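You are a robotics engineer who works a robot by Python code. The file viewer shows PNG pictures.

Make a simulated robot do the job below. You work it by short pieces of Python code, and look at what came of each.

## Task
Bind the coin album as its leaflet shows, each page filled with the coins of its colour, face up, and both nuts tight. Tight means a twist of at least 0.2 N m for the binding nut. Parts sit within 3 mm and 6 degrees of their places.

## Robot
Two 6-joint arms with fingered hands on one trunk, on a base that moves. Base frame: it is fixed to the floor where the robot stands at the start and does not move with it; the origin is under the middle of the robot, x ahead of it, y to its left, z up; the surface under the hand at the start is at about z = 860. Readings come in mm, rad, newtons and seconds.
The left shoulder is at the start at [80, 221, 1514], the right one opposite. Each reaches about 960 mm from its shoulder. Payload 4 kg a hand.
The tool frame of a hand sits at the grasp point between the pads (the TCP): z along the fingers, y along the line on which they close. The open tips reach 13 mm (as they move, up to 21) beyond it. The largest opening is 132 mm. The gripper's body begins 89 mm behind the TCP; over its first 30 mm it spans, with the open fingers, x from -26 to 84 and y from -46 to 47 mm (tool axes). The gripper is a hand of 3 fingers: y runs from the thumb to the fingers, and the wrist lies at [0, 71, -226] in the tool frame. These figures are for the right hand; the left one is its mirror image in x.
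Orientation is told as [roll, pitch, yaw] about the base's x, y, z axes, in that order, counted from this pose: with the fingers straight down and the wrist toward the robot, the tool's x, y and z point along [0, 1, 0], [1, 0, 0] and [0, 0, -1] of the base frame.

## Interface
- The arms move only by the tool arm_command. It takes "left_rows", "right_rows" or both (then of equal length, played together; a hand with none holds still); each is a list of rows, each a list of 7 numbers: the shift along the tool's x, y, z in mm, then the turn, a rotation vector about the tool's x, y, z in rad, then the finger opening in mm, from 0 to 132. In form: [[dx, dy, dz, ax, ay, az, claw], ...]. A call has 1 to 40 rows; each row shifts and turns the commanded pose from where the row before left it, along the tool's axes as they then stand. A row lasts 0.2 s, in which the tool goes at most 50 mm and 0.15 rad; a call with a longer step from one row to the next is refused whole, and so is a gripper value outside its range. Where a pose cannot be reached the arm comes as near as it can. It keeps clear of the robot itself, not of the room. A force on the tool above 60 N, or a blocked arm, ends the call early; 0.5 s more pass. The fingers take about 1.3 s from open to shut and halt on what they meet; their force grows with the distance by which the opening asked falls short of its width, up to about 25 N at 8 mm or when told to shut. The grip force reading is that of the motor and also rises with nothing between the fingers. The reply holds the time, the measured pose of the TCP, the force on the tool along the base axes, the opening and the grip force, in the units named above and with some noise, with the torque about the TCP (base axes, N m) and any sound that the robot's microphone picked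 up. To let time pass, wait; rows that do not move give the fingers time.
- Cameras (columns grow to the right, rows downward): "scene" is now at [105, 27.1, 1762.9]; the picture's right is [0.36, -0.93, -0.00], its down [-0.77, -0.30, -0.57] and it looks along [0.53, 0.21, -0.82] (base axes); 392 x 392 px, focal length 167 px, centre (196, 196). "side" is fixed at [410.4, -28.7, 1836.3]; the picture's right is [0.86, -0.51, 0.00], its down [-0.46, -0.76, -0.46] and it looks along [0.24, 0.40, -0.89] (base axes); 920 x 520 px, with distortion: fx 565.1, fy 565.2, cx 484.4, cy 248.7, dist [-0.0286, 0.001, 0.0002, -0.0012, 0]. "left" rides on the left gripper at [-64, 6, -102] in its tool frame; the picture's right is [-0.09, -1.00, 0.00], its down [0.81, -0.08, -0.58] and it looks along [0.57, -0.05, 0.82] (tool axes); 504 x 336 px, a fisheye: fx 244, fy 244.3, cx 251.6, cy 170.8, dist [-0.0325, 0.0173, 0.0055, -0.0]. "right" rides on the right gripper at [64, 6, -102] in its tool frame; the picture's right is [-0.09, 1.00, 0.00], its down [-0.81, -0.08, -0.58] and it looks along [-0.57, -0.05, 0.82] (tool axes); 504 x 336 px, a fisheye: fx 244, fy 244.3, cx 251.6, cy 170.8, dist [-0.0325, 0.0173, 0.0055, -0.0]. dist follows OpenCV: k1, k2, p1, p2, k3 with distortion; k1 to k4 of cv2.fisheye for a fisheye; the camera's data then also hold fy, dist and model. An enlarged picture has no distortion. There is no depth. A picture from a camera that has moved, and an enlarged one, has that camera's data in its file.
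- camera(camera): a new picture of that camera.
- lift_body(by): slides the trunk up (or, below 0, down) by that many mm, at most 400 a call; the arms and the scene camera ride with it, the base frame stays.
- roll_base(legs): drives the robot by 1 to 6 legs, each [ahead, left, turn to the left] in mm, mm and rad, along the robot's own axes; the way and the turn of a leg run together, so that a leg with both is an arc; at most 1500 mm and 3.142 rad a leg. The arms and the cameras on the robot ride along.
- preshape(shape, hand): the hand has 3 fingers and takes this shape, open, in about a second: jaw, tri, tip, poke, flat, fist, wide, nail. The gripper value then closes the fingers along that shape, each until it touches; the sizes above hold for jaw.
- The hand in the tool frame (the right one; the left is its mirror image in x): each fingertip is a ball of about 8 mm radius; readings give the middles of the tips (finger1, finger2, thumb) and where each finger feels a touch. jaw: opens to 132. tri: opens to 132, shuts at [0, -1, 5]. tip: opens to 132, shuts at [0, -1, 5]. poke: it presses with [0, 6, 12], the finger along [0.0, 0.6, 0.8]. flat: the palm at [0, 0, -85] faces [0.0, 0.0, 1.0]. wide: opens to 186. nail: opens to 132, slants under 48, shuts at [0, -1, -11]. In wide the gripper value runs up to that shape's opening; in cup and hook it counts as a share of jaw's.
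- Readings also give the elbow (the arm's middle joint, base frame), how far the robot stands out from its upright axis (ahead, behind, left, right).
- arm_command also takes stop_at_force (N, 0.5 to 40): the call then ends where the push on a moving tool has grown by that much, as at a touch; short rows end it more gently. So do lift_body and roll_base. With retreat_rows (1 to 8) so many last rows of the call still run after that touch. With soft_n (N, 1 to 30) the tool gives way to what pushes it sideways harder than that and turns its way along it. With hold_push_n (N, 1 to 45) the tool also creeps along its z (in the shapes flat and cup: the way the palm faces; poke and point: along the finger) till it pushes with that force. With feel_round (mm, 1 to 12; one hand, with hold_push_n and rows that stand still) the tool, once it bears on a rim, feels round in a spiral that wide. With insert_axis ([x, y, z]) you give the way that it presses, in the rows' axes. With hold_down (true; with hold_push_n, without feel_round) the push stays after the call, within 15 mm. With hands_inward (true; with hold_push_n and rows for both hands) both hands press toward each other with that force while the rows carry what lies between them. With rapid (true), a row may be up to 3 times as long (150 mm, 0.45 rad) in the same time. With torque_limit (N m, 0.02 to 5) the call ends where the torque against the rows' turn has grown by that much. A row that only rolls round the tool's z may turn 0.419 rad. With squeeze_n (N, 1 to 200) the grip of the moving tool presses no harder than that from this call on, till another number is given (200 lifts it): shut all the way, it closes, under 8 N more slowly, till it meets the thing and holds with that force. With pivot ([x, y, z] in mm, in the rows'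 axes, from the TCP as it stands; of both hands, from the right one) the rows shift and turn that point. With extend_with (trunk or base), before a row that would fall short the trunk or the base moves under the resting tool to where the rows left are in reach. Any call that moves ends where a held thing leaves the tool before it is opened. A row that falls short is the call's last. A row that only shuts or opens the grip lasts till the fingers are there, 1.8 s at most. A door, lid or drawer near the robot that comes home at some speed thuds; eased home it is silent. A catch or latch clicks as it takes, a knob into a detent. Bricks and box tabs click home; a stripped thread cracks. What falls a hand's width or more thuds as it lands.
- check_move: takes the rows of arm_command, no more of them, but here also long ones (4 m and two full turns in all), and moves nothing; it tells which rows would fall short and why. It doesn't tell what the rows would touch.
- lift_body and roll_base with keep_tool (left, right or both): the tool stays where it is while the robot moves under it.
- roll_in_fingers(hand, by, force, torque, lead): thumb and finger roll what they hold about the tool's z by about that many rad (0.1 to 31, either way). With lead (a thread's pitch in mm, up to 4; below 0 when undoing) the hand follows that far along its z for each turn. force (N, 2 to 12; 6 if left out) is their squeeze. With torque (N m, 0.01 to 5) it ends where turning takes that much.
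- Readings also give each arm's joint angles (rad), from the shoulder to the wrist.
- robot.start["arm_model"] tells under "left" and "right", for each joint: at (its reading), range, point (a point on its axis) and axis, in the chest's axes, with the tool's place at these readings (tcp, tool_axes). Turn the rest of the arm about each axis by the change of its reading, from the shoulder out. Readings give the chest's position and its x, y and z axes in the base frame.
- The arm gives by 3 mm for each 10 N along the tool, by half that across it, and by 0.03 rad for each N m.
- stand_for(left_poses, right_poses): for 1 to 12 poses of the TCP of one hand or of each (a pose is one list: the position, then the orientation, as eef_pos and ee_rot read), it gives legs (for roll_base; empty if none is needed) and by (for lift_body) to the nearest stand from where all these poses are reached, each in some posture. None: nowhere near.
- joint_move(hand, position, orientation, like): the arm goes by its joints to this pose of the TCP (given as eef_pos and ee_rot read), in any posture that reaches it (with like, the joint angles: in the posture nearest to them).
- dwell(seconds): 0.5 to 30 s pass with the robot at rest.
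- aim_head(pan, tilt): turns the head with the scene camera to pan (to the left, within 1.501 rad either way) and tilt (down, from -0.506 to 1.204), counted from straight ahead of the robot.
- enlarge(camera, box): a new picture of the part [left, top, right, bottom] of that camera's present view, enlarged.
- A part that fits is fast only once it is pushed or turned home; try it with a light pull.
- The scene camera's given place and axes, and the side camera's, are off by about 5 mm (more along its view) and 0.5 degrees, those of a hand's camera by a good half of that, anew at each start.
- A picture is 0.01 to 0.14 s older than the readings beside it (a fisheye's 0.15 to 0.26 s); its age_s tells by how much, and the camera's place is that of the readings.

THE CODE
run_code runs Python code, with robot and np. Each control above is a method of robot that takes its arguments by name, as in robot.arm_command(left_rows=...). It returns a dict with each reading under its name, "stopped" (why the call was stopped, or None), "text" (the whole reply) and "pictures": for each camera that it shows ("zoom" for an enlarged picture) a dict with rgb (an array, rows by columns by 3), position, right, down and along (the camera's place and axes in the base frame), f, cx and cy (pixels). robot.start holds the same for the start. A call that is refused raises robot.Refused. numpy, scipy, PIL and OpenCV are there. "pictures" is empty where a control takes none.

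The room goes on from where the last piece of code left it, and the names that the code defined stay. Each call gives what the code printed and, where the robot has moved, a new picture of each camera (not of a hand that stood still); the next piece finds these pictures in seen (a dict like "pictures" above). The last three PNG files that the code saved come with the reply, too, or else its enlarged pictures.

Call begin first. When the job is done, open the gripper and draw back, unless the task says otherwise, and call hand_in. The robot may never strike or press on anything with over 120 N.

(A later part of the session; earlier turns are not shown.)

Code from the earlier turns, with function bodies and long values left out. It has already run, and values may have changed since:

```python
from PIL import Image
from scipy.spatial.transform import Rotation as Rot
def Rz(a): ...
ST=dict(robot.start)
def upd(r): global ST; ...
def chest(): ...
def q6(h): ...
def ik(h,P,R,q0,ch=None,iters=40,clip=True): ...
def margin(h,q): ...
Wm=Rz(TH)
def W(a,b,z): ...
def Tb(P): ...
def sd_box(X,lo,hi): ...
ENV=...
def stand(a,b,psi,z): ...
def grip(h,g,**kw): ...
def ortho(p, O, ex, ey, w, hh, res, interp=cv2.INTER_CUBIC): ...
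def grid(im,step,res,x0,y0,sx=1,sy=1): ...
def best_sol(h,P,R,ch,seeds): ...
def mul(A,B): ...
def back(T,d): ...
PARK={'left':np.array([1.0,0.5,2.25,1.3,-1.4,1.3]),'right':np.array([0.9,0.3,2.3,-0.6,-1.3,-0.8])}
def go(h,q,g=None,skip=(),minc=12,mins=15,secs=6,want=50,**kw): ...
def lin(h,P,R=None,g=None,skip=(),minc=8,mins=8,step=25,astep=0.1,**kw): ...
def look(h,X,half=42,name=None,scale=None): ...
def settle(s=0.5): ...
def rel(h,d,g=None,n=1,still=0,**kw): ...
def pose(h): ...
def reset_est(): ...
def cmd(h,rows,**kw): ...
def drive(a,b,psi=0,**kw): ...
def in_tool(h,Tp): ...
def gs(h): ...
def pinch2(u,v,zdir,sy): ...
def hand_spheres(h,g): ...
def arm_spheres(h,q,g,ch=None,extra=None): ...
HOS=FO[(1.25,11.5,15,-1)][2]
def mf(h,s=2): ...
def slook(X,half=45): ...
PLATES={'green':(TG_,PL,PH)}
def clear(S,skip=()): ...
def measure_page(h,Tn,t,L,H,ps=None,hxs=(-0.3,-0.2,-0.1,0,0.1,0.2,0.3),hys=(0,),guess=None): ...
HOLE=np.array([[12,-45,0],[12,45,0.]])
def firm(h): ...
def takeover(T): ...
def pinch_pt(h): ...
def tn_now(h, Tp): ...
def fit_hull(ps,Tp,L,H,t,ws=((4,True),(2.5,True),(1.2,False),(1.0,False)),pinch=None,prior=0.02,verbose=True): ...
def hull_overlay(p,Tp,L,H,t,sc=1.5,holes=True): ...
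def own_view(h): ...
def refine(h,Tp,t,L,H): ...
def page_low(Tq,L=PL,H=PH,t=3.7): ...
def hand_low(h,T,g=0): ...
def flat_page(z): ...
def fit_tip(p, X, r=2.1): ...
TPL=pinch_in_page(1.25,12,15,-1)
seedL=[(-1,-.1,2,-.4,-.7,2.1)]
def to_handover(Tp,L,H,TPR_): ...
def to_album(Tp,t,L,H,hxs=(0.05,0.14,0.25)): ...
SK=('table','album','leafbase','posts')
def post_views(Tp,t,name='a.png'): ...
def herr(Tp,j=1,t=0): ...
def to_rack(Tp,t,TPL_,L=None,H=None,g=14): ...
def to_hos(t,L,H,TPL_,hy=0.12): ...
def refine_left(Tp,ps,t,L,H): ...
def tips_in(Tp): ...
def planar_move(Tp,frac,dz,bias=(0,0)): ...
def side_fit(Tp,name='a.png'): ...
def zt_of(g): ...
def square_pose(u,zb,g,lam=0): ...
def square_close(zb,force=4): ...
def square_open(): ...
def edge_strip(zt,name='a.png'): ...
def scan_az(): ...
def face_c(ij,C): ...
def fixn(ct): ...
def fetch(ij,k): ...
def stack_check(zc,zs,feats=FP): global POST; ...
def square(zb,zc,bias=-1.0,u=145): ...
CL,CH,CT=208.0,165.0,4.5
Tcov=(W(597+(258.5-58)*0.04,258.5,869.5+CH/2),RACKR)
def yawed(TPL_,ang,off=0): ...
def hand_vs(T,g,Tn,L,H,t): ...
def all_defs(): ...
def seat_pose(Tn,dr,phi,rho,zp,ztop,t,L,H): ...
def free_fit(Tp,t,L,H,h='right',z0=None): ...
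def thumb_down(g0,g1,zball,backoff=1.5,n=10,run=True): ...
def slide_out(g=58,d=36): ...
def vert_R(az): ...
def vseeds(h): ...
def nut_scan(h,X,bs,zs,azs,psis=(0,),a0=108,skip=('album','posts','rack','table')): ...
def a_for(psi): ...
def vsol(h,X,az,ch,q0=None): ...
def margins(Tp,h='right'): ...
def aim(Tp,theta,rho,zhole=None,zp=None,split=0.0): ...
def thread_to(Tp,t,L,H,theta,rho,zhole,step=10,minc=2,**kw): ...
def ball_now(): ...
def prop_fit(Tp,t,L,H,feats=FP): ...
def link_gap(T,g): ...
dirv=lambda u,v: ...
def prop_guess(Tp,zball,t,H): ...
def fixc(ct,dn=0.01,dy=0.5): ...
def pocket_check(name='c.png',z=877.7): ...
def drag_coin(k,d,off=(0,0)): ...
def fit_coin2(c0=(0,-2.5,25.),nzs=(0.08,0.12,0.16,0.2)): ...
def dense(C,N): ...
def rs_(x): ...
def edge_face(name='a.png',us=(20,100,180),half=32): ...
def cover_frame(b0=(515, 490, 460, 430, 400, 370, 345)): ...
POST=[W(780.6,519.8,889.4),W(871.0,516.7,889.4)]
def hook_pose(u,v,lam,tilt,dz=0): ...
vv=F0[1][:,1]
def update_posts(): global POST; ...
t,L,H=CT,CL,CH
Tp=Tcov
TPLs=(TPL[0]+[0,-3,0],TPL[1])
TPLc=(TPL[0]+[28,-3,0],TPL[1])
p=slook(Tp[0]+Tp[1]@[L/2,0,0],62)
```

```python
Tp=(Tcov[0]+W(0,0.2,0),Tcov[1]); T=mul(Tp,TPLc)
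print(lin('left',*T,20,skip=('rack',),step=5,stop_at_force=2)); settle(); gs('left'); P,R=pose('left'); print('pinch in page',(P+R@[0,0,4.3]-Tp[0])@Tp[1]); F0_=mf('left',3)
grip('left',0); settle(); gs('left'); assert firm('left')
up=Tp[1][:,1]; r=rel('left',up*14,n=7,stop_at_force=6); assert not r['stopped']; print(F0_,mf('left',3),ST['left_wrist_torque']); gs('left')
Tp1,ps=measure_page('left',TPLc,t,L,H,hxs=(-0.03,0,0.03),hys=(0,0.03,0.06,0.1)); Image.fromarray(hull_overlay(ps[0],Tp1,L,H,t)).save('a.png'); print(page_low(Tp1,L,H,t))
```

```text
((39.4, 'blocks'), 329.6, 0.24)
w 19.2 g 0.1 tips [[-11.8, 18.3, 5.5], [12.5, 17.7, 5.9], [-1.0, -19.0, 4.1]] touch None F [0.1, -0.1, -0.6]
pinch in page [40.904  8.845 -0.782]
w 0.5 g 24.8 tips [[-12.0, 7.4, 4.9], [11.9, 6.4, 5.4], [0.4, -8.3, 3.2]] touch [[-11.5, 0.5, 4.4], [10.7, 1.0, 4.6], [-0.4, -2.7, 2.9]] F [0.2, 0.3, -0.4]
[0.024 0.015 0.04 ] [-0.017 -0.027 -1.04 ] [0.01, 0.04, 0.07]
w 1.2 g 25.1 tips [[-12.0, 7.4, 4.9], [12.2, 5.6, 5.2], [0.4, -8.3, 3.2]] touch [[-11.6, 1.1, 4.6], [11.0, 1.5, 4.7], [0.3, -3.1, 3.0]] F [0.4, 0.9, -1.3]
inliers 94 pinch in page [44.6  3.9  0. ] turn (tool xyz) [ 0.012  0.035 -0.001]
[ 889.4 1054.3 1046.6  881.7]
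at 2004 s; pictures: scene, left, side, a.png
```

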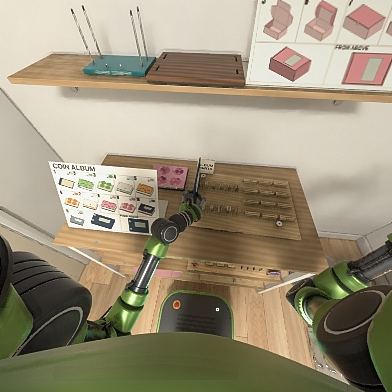

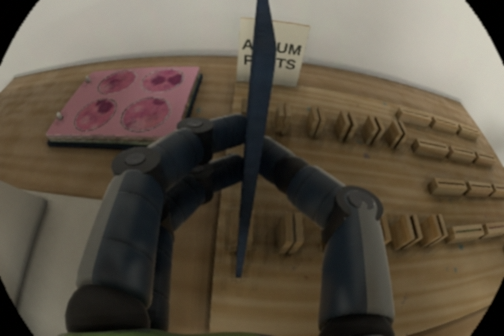

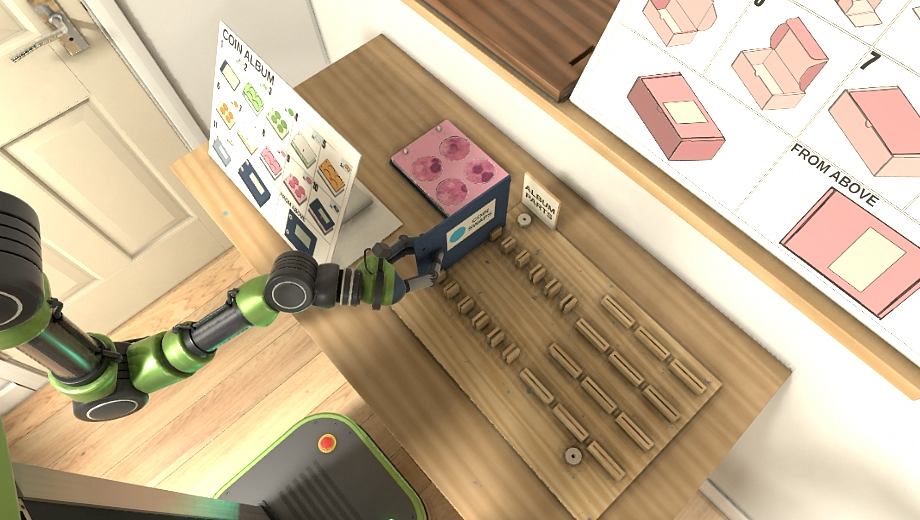

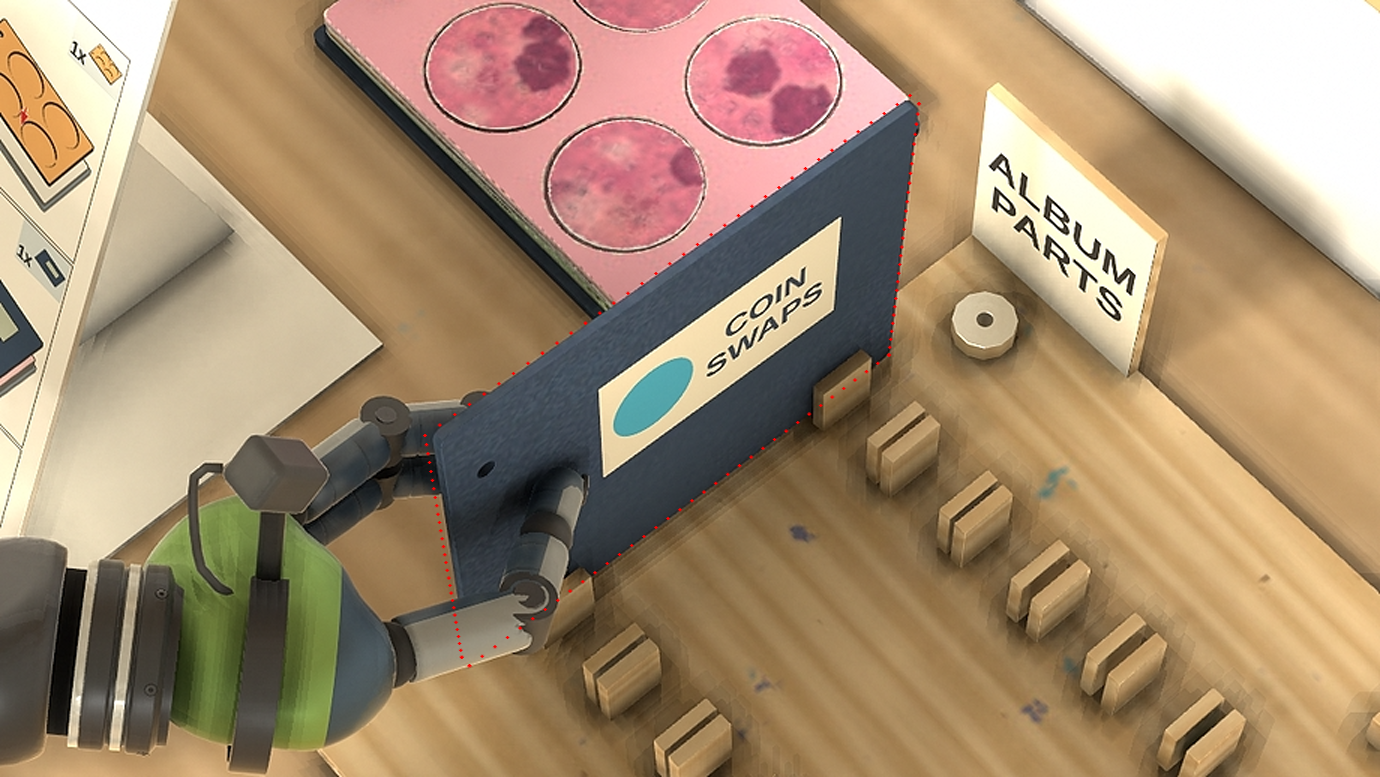

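```python
r=rel('left',up*32,n=7,stop_at_force=6); gs('left'); assert not r['stopped']
r=upd(robot.lift_body(by=float(1401-chest()[0][2]),stop_at_force=4)); reset_est(); print(r['stopped'],chest()[0]); assert firm('left') and not r['stopped']
print(lin('left',pose('left')[0]+[0,0,40],None,0,skip=('rack',),step=10)); settle(); gs('left')
del ENV['rack']
Tp,ps=to_hos(t,L,H,TPLc,hy=0.05); Tp=refine_left(Tp,ps,t,L,H); Image.fromarray(hull_overlay(own_view('left'),Tp,L,H,t)).save('a.png')
```

```text
w 0.7 g 25.0 tips [[-12.0, 7.4, 4.9], [12.2, 5.6, 5.2], [0.4, -8.3, 3.2]] touch [[-12.1, 2.5, 4.8], [10.7, 1.0, 5.2], [0.5, -3.1, 2.6]] F [-0.5, 0.9, -1.0]
None [  59.3  226.7 1398.5]
((89.4, 'leaflet'), 342.4, 0.16)
w 0.9 g 25.3 tips [[-12.0, 7.4, 4.9], [12.2, 5.6, 5.2], [0.4, -8.3, 3.2]] touch [[-12.4, 0.8, 4.3], [10.8, 0.9, 3.6], [-0.1, -3.2, 3.2]] F [0.0, 0.1, 0.1]
(69.7, 'sign')
((59.1, 'sign'), 223.8, 0.14)
w 0.8 g 25.0 tips [[-12.0, 5.5, 5.0], [12.2, 5.6, 5.2], [0.4, -8.3, 3.2]] touch [[-12.2, 1.5, 4.8], [11.0, 1.1, 4.9], [-0.9, -2.7, 3.2]] F [-0.1, 0.2, -1.1]
inliers 91 pinch in page [41.6  7.5 -0.1] turn (tool xyz) [0.054 0.07  0.003]
hull inliers [(72, 98), (71, 106)]
pinch in page [41.5  9.8  0.5] moved 2.4
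at 2017 s; pictures: scene, right, left, side, b.png, a.png
```

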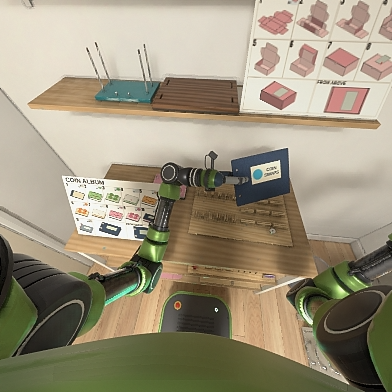

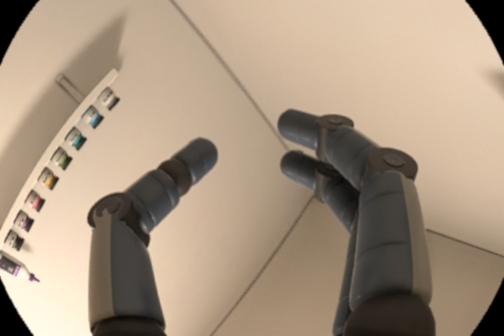

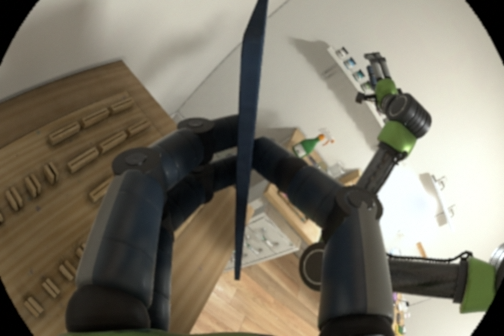

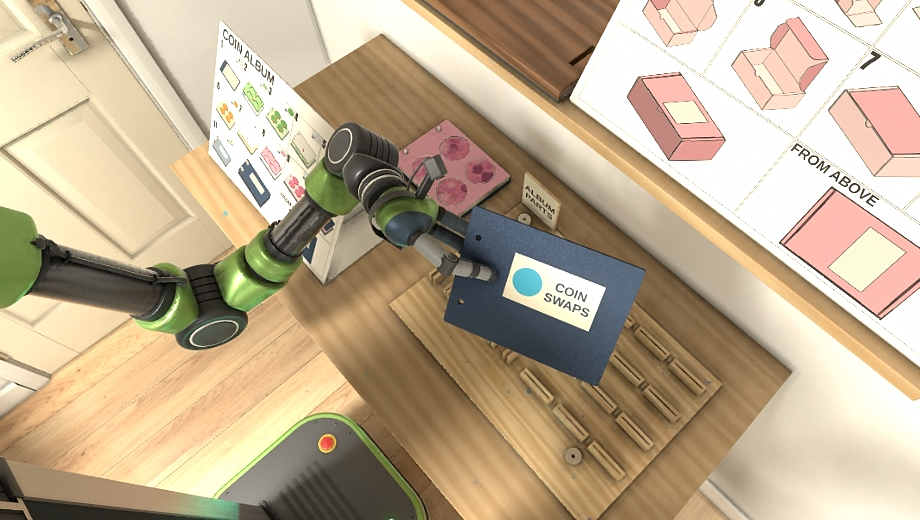

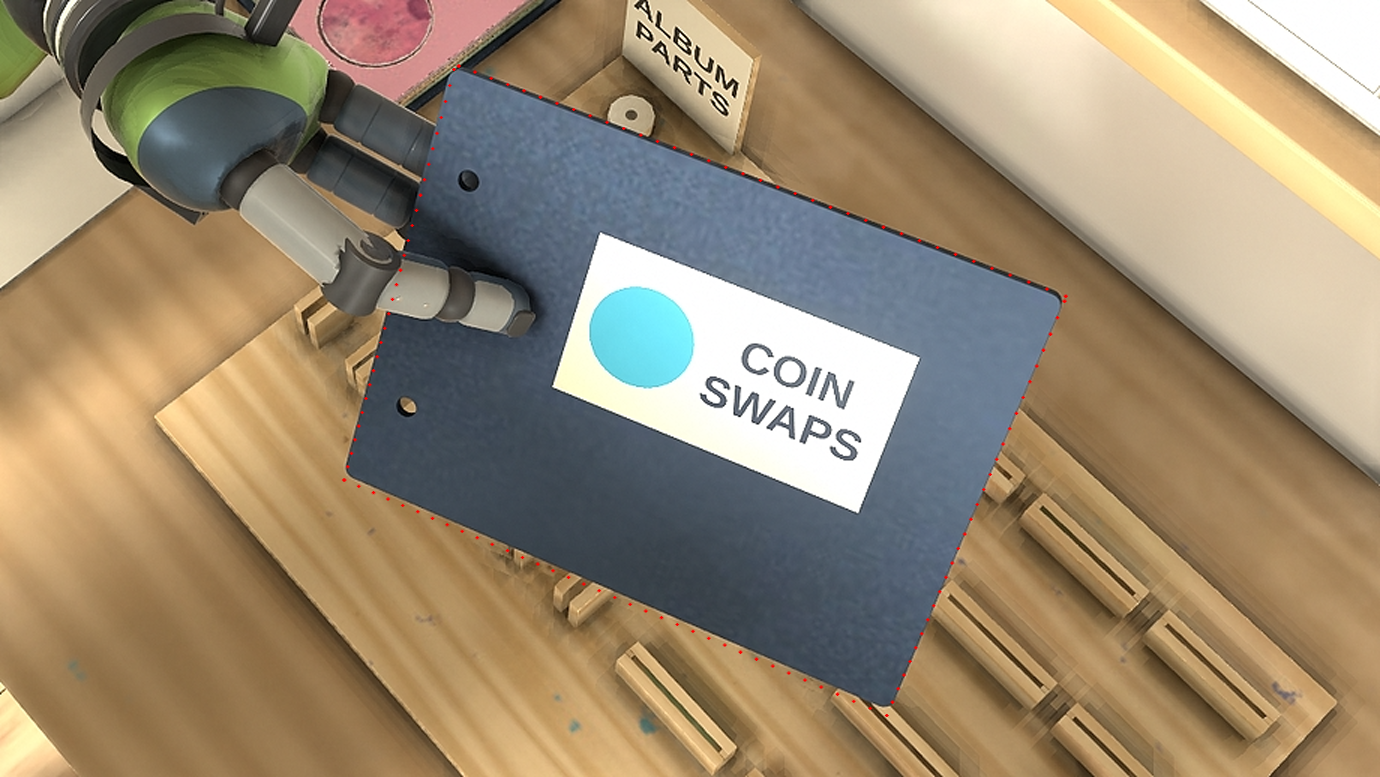

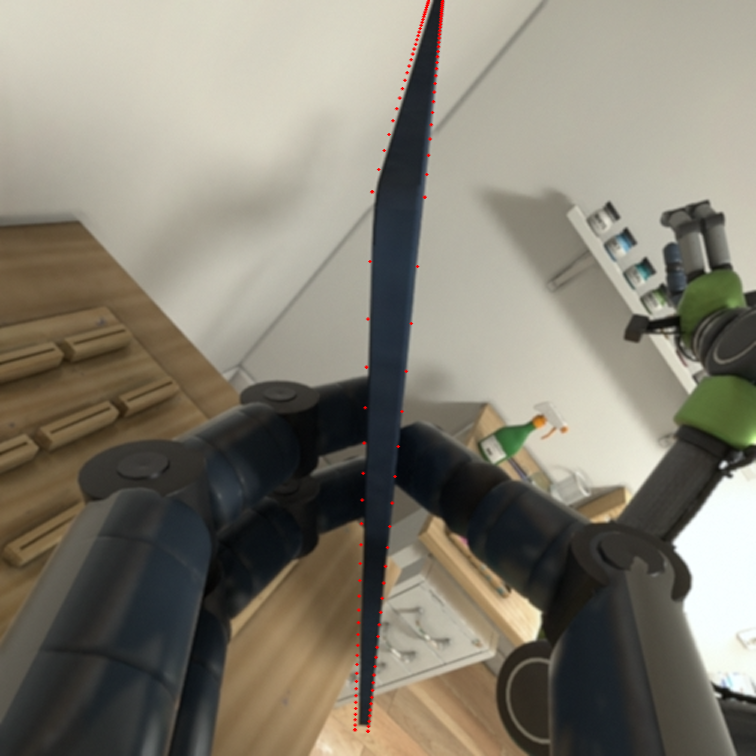

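```python
pp=[slook(Tp[0]+Tp[1]@[L/2,0,0],110),own_view('left')]; best=[]
for L_ in(207,208,209,210):
  for H_ in(162,163,164):
    for t_ in(3.5,4.0,4.5):
        T_,n=fit_hull(pp,(Tp[0]+Tp[1]@[0,0.8,0],Tp[1]),L_,H_,t_,ws=((2.5,True),(1.2,False),(1.0,False)),pinch=(pinch_pt('left'),1),verbose=False); best.append((n,L_,H_,t_,T_))
best.sort(key=lambda b:-b[0]); print([b[:4] for b in best[:8]])
n,L,H,t,Tp=best[0]; print(((pinch_pt('left')-Tp[0])@Tp[1]).round(1))
im=ortho(pp[0],Tp[0]+Tp[1]@[L/2,0,t/2],Tp[1][:,0],-Tp[1][:,1],1500,1200,0.15); Image.fromarray(grid(im,10,0.15,L/2,0,1,-1)).save('a.png')
```

```text
[(249, 209, 163, 3.5), (232, 209, 162, 3.5), (227, 209, 162, 4.0), (227, 209, 163, 4.0), (225, 210, 163, 3.5), (218, 208, 163, 3.5), (216, 207, 163, 3.5), (214, 209, 164, 3.5)]
[42.4  8.4  0. ]
at 2017 s; pictures: a.png
```

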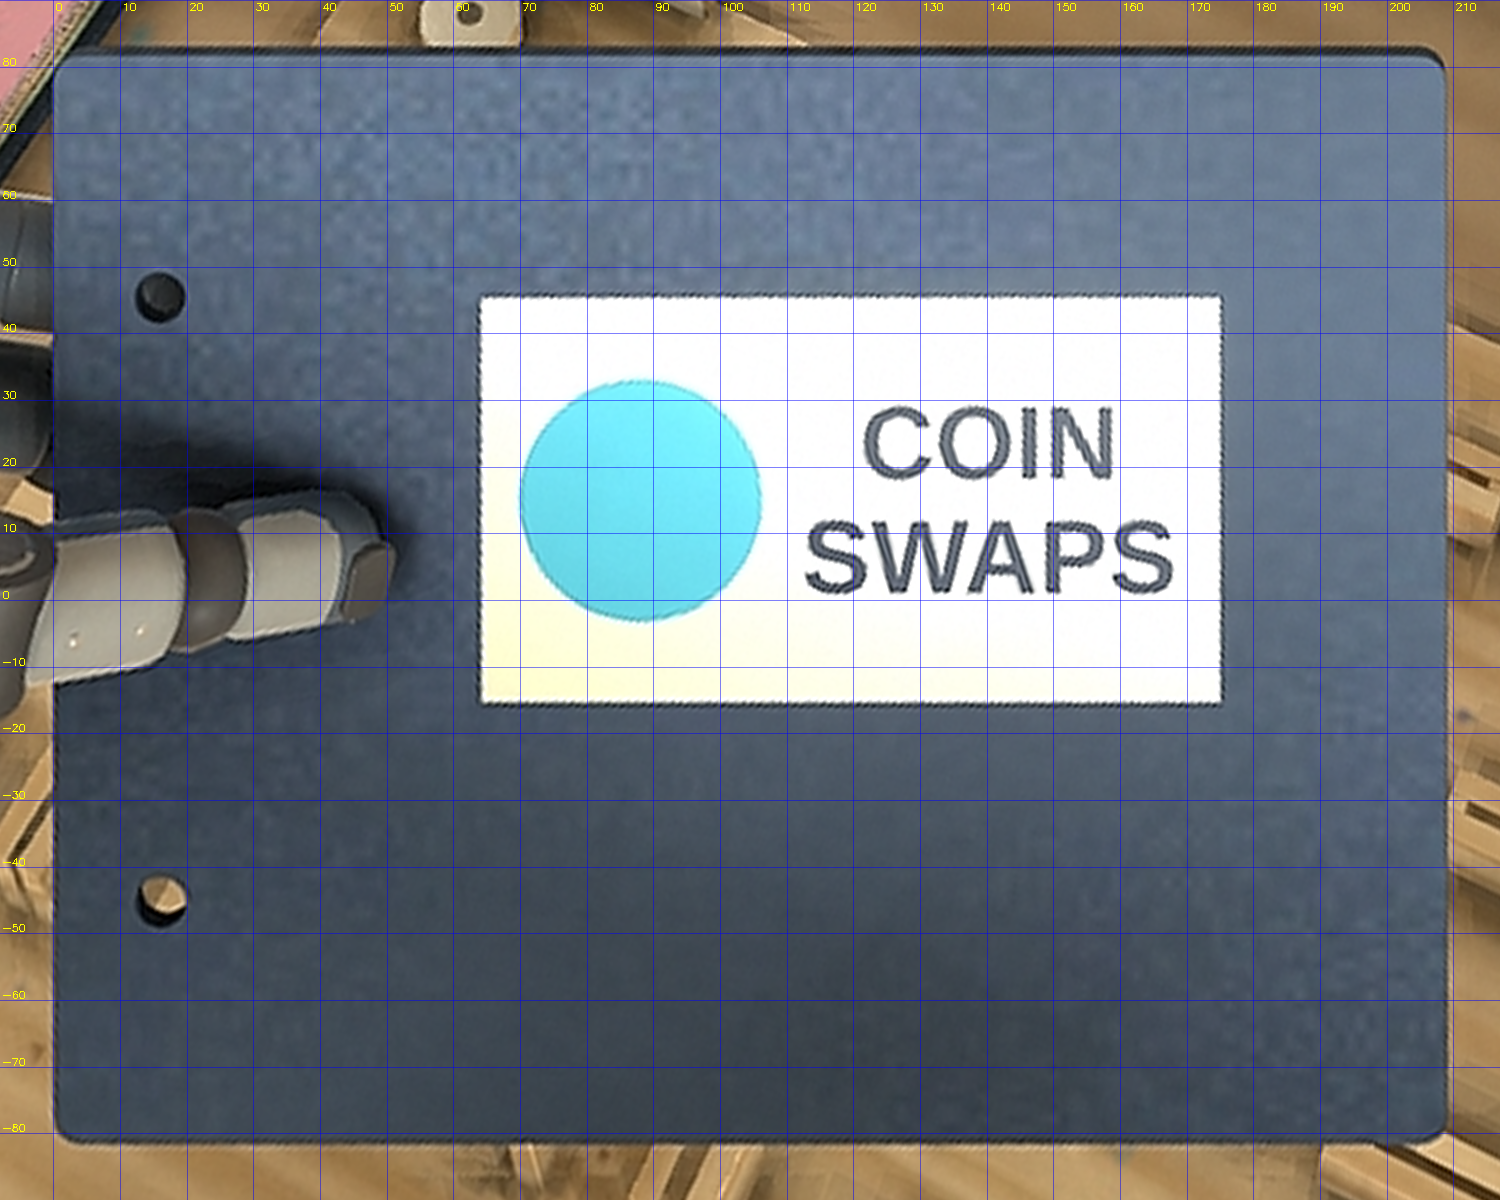

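```python
CL,CH,CT=209.0,163.0,3.5; L,H,t=CL,CH,CT; HOLE0=HOLE.copy(); HOLE=np.array([[16.15,-45.1,0],[16.05,45.3,0]]); ZT=877.6
TPRc=pinch2(116,-66.0,(-0.5,0.866),1)
T=to_handover(Tp,L,H,TPRc); p=look('right',Tp[0]+Tp[1]@[TPRc[0][0],-H/2,0],100); Image.fromarray(hull_overlay(p,Tp,L,H,t)).save('a.png')
```

```text
[ 0.67  -0.142  1.823  1.648 -1.435 -1.894] 0.5724043881056955
path clearances [158, 158, 90, 70, 25]
((25.1, 'held'), 135.6, 0.27)
((113.6, 'table'), 110.4, 0.61)
at 2026 s; pictures: scene, right, side, a.png
```

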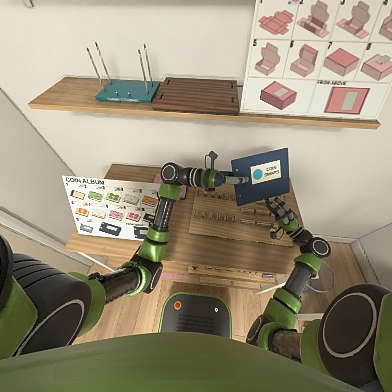

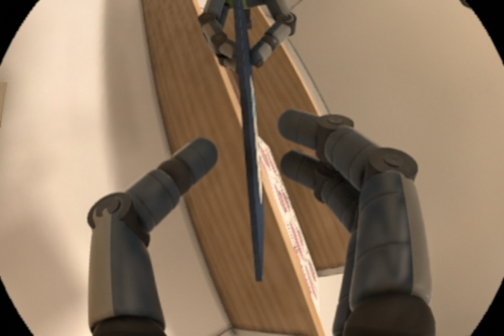

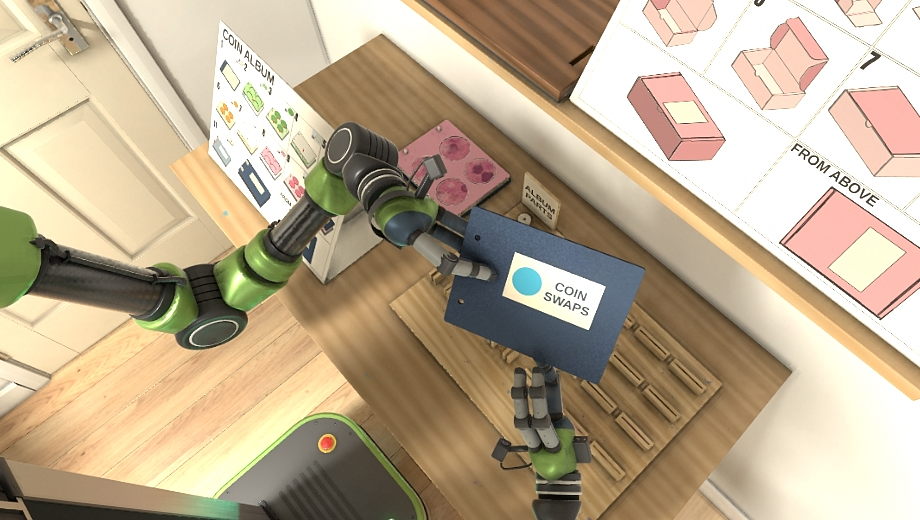

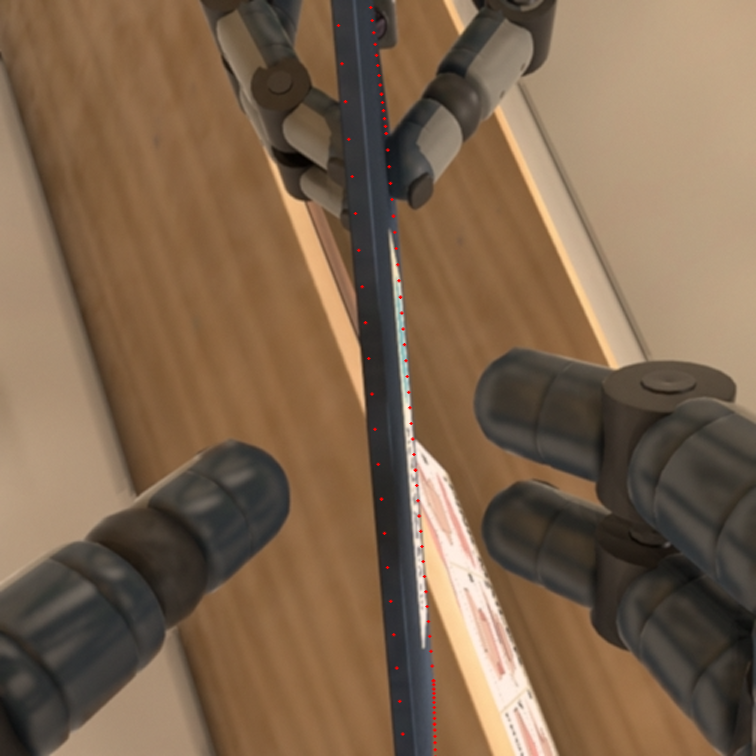

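```python
T=(T[0]-T[1][:,1]*0.7,T[1]); takeover(T); settle(2); gs('right')
Tp,ps=measure_page('right',TPRc,t,L,H,hxs=(0,0.04,0.08,0.12,0.16,0.2)); ps=[slook(Tp[0]+Tp[1]@[L/2,0,0],110),own_view('right')]; Tp,n=fit_hull(ps,Tp,L,H,t,pinch=(pinch_pt('right'),1))
Tn,dr=tn_now('right',Tp); print(((pinch_pt('right')-Tp[0])@Tp[1]).round(1),Rot.from_matrix(in_tool('right',Tp)[1]@Tn[1]).as_rotvec().round(3))
P,R=pose('left'); print([((P+R@np.array(x)-Tp[0])@Tp[1]).round(1) for x in ST['left_fingertips']]); Image.fromarray(hull_overlay(ps[1],Tp,L,H,t)).save('a.png')
```

```text
((131.9, 'table'), 84.0, 0.63)
w 0.4 g 24.9 tips [[11.6, 7.0, 5.5], [-12.1, 6.8, 5.2], [0.3, -8.3, 2.1]] touch [[12.2, 2.1, 4.5], [-10.5, 2.3, 4.7], [-1.0, -2.2, 2.6]] F [0.2, 0.5, 1.5]
w 0.8 g 25.2 tips [[-12.0, 5.5, 5.0], [12.2, 5.6, 5.2], [-0.2, -9.5, 3.2]] touch [[-11.6, 0.9, 3.5], [11.8, 2.1, 5.1], [0.4, -2.8, 2.5]] F [0.3, -0.6, -2.5]
w 59.2 g 0.1 tips [[-12.5, 37.7, 6.3], [12.8, 37.6, 5.0], [0.1, -39.4, 3.8]] touch None F [-0.5, 0.3, 0.6]
w 0.2 g 25.1 tips [[11.6, 7.0, 5.5], [-12.1, 6.8, 5.2], [-0.2, -7.2, 2.6]] touch [[11.3, 2.3, 4.2], [-11.6, 2.1, 3.9], [0.2, -1.9, 4.1]] F [-1.2, 0.4, 0.0]
w 0.5 g 25.4 tips [[11.6, 7.0, 5.5], [-12.1, 6.8, 5.2], [-0.2, -7.2, 2.6]] touch [[12.2, 2.6, 3.8], [-10.8, 1.6, 4.4], [0.0, -2.5, 3.5]] F [0.2, -0.1, 0.0]
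inliers 107 pinch in page [116.  -66.5  -0. ] turn (tool xyz) [0.195 0.016 0.002]
hull inliers [(111, 137), (97, 117)]
[116.1 -66.2   0.1] [0.189 0.    0.005]
[array([ 44.3,  26.9, -16. ]), array([ 36.4,   3. , -19.4]), array([49.9,  0.6, 57.4])]
at 2037 s; pictures: scene, right, left, side, a.png
```

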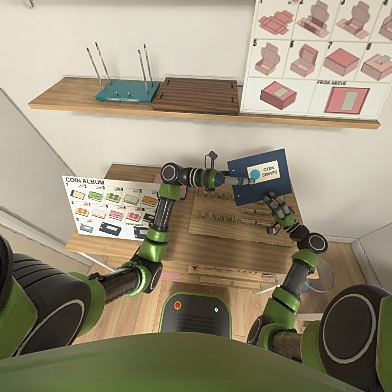

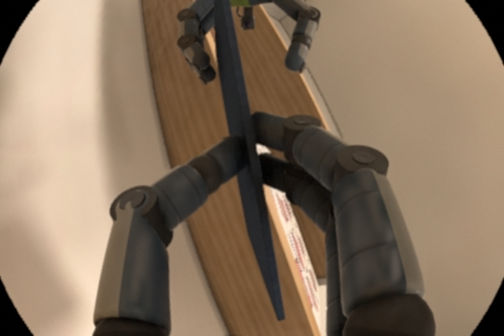

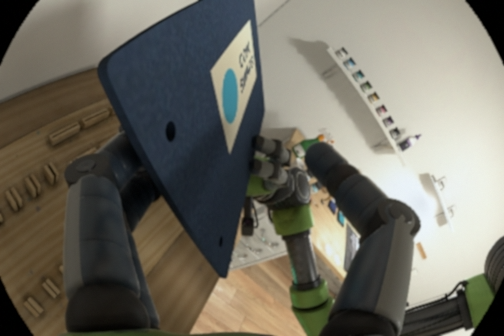

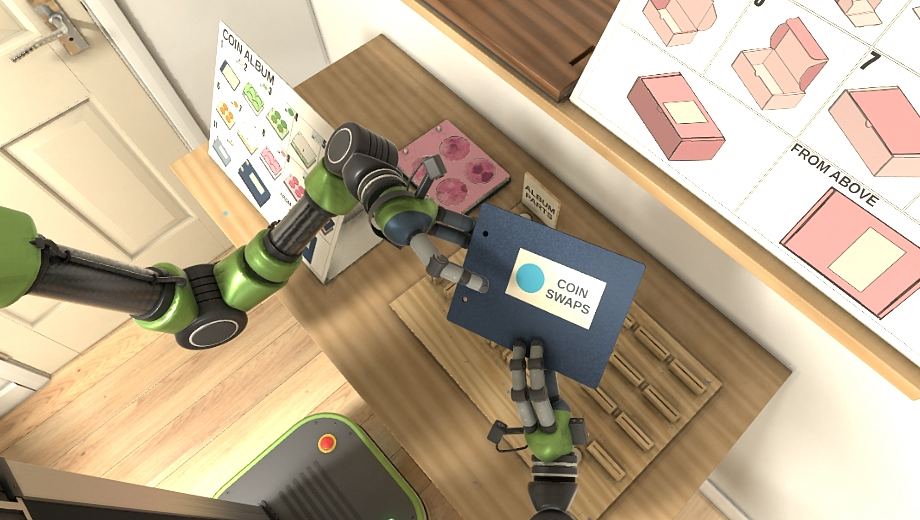

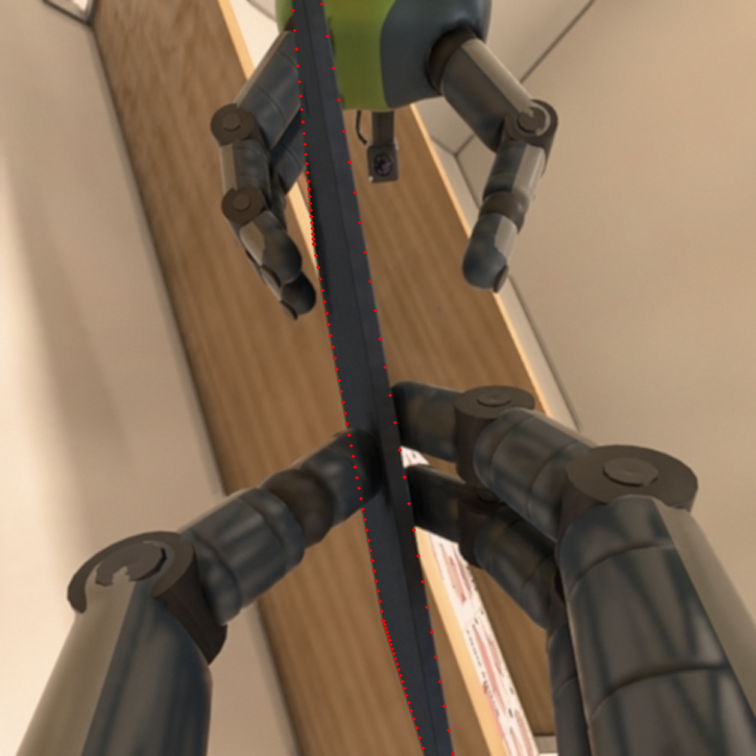

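```python
cmd('left',[[0,0,0,0,0,0,g] for g in(70,80,90,100,100)]); PLATES['held']=(Tp,L,H)
print(lin('left',*back(pose('left'),80),100,skip=('held',))); print(go('left',PARK['left'],30,secs=6)); PLATES.clear(); settle(); gs('right'); assert firm('right')
Tp=to_album(Tp,t,L,H,hxs=(0.05,0.2,0.35))
```

```text
((48.9, 'leaflet'), 103.4, 0.46)
path clearances [34, 46, 54]
((29.6, 'held'), 154.7, 0.31)
w 0.3 g 24.8 tips [[11.6, 7.0, 5.5], [-12.1, 6.8, 5.2], [-0.1, -8.6, 2.7]] touch [[11.3, 2.4, 4.1], [-12.3, 1.8, 4.8], [-0.3, -1.8, 3.8]] F [-0.5, -0.4, -0.7]
path clearances [58, 63, 48, 43]
((38.4, 'leaflet'), 343.6, 0.61)
((27.9, 'leaflet'), 296.7, 0.77)
((33.8, 'leaflet'), 272.4, 0.94)
((31.3, 'leaflet'), 259.9, 1.02)
w 0.0 g 25.6 tips [[11.7, 6.1, 4.1], [-12.1, 6.8, 5.2], [0.4, -7.7, 4.3]] touch [[11.7, 1.0, 3.4], [-11.7, 1.1, 3.9], [0.1, -2.9, 4.7]] F [0.7, -0.2, 0.4]
inliers 81 pinch in page [111.9 -64.6   0. ] turn (tool xyz) [ 0.194 -0.    -0.042]
hull inliers [(137, 141), (115, 121)]
pinch in page [118.  -66.8   0.2] turn [ 0.19 -0.   -0.  ] holes [[769.0, 511.5, 980.3], [858.7, 511.6, 968.6]]
at 2056 s; pictures: scene, right, left, side, a.png, b.png
```

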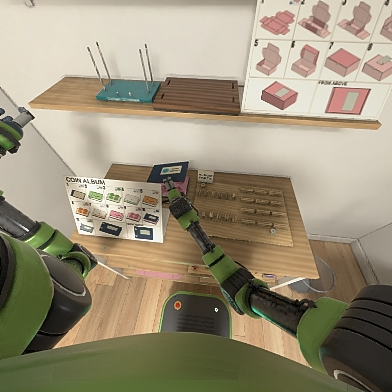

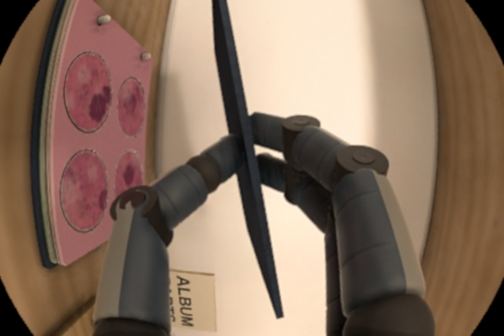

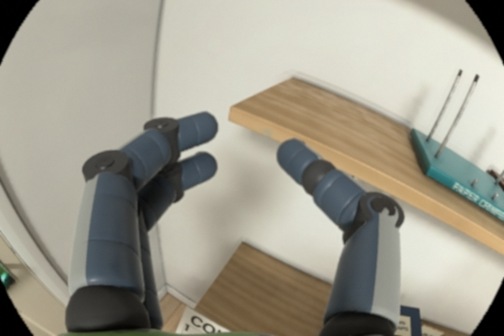

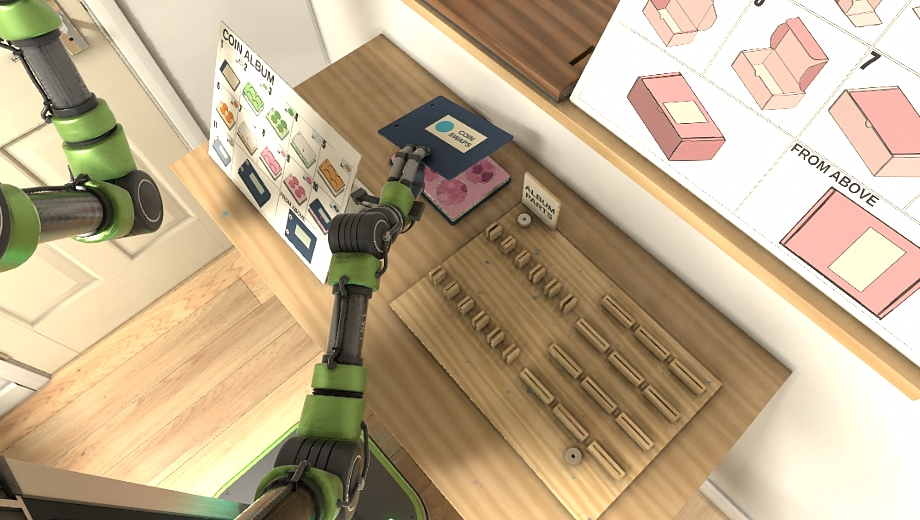

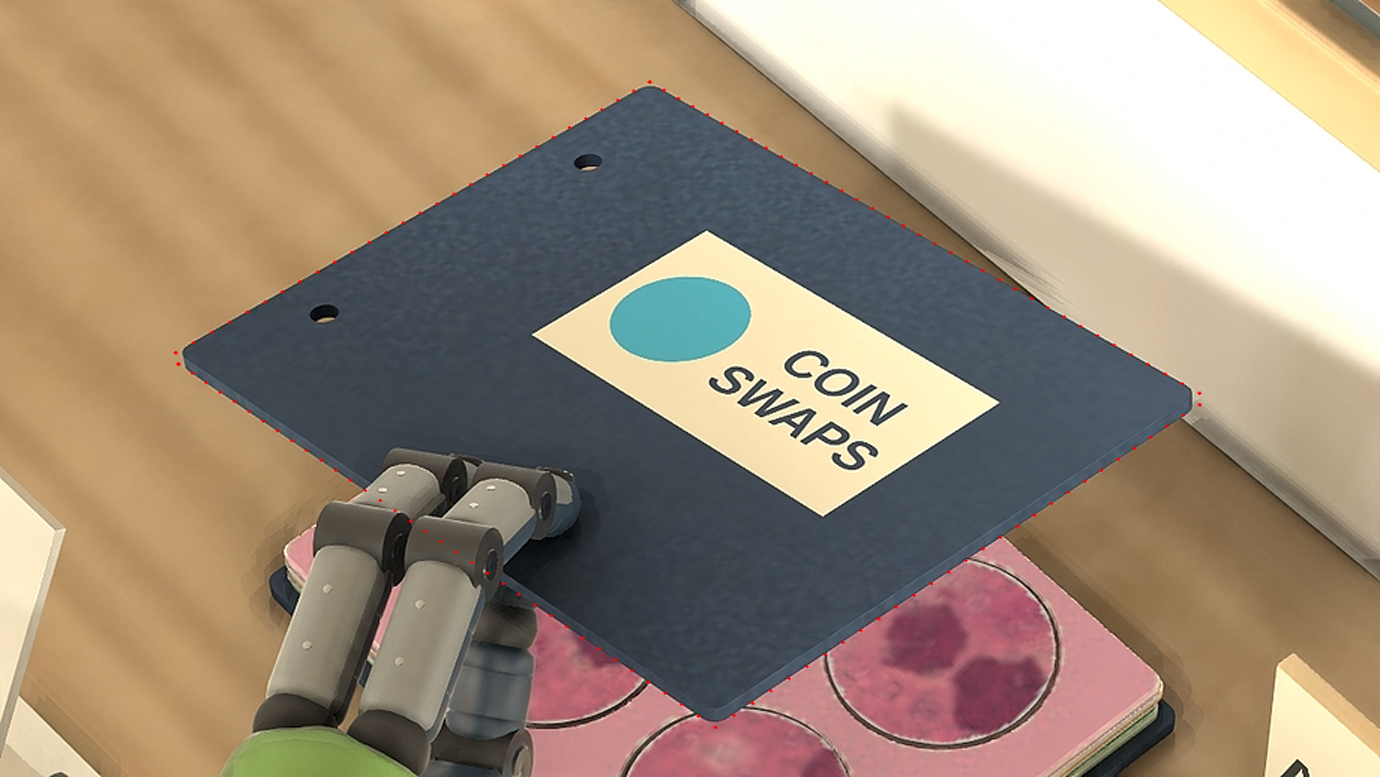

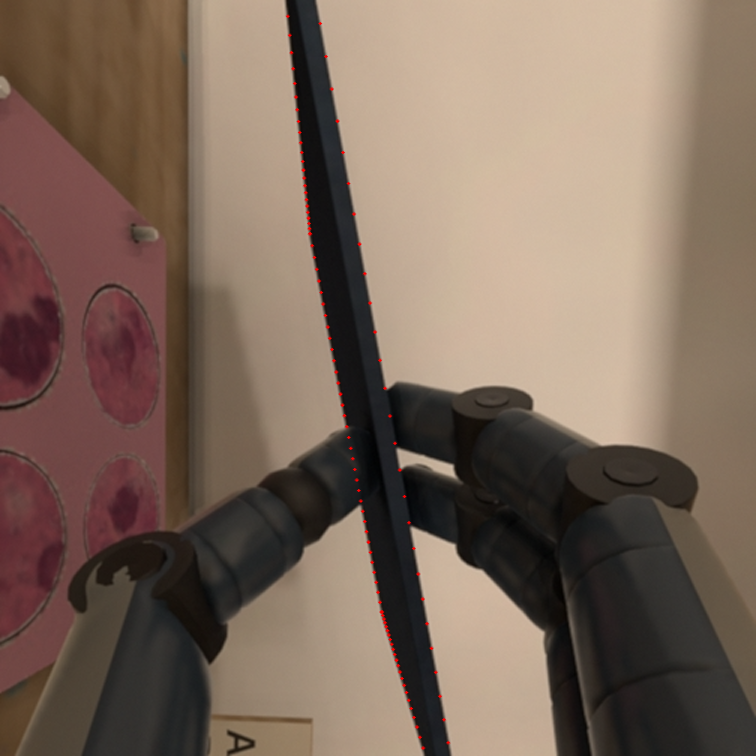

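```python
def link_gap(T,g):
    Hs=hand_spheres('right',g)[26:32]; X=T[0]+Hs[:,:3]@T[1].T; F_=flat_page(ZT); Y=(X-F_[0])@F_[1]
    return (sd_box(Y,[0,-77,-20],[200,80,0])-Hs[:,3]).round(1)
for zh_ in(898,887.7):
    T,Tq=aim(Tp,12.6,-6.8,zhole=zh_); q=ik('right',*T,q6('right'))[0]; print(hand_low('right',T),page_low(Tq,L,H,t),clear(arm_spheres('right',q,0),skip=SK),link_gap(T,0))
Tp=thread_to(Tp,t,L,H,12.6,-6.8,898.5); Tp,ps=refine('right',Tp,t,L,H); print(herr(Tp,1,0),herr(Tp,0,0)); post_views(Tp,t); gs('right')
```

```text
(np.float64(872.9), array([716., 402., 884.])) [927.4 887.4 887.4 927.5] (27.0, 'strut') [20.2 15.2 13.  15.4 21.2 28.5]
(np.float64(862.6), array([716., 402., 874.])) [917.1 877.1 877.1 917.2] (27.0, 'strut') [19.5 12.   5.7  5.4 10.9 18.2]
hand low (np.float64(873.4), array([716., 402., 884.])) corners [927.9 887.9 887.9 928. ]
((27.0, 'strut'), 260.9, 1.08)
hull inliers [(121, 142), (118, 121)]
pinch in page [116.6 -65.8   0.1] turn [0.19  0.    0.002] holes [[784.5, 518.4, 920.1], [872.0, 514.2, 897.8]]
[ 0.173  2.634 -8.398] [ -2.588   1.323 -30.744]
w 0.0 g 25.4 tips [[11.7, 6.1, 4.1], [-12.1, 6.8, 5.2], [0.4, -7.7, 4.3]] touch [[12.0, 1.2, 2.6], [-11.5, 0.5, 4.4], [-0.2, -3.5, 5.6]] F [0.4, 0.2, -0.7]
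at 2059 s; pictures: scene, right, side, a.png
```

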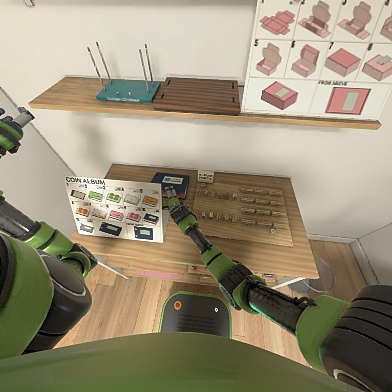

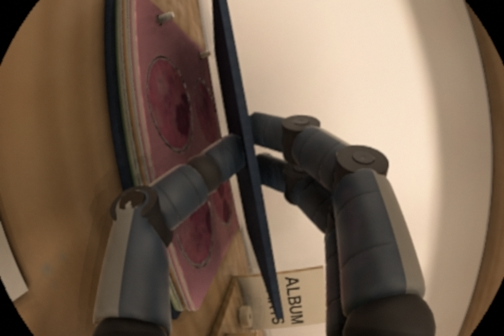

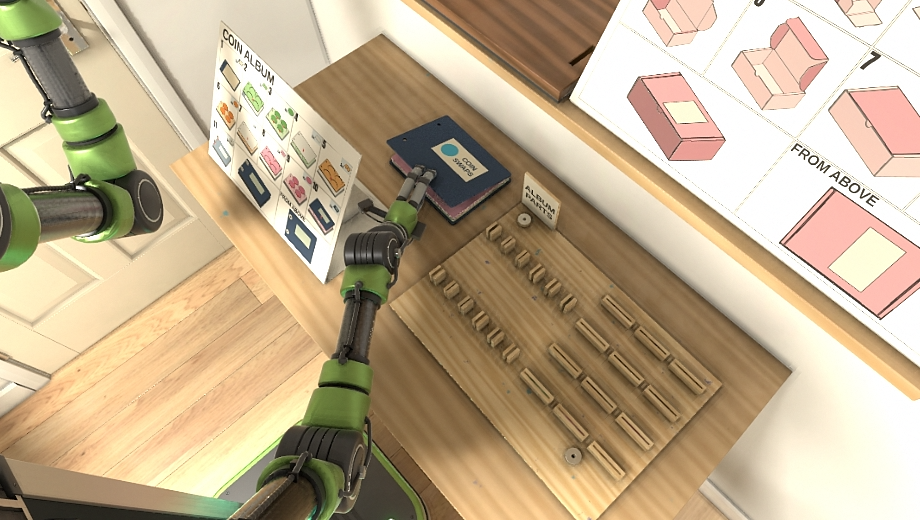

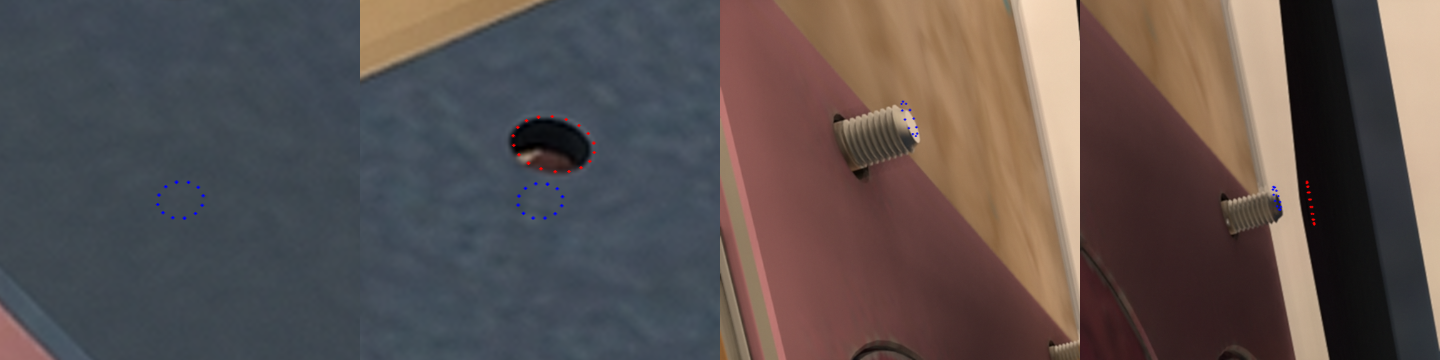

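```python
Tp=thread_to(Tp,t,L,H,12.6,-6.8,893.5,step=1.5,stop_at_force=2); Tp,ps=refine('right',Tp,t,L,H); print(herr(Tp,1,0),herr(Tp,0,0)); post_views(Tp,t); gs('right')
Image.fromarray(hull_overlay(ps[0],Tp,L,H,t)).save('b.png')
```

```text
hand low (np.float64(868.5), array([717., 403., 880.])) corners [922.9 882.9 883.6 923.6]
((26.6, 'strut'), 274.8, 1.15)
hull inliers [(127, 141), (116, 120)]
pinch in page [116.4 -66.1   0.4] turn [0.195 0.001 0.006] holes [[784.7, 518.9, 916.3], [872.1, 515.8, 893.4]]
[ 0.117  0.985 -4.037] [ -2.726   0.788 -26.883]
w 0.0 g 25.0 tips [[11.9, 6.9, 5.1], [-12.1, 6.8, 5.2], [0.4, -7.7, 4.3]] touch [[11.5, 2.0, 3.8], [-11.3, 2.1, 4.2], [0.2, -2.9, 4.9]] F [-0.6, -0.4, 0.1]
at 2060 s; pictures: scene, right, side, a.png, b.png
```

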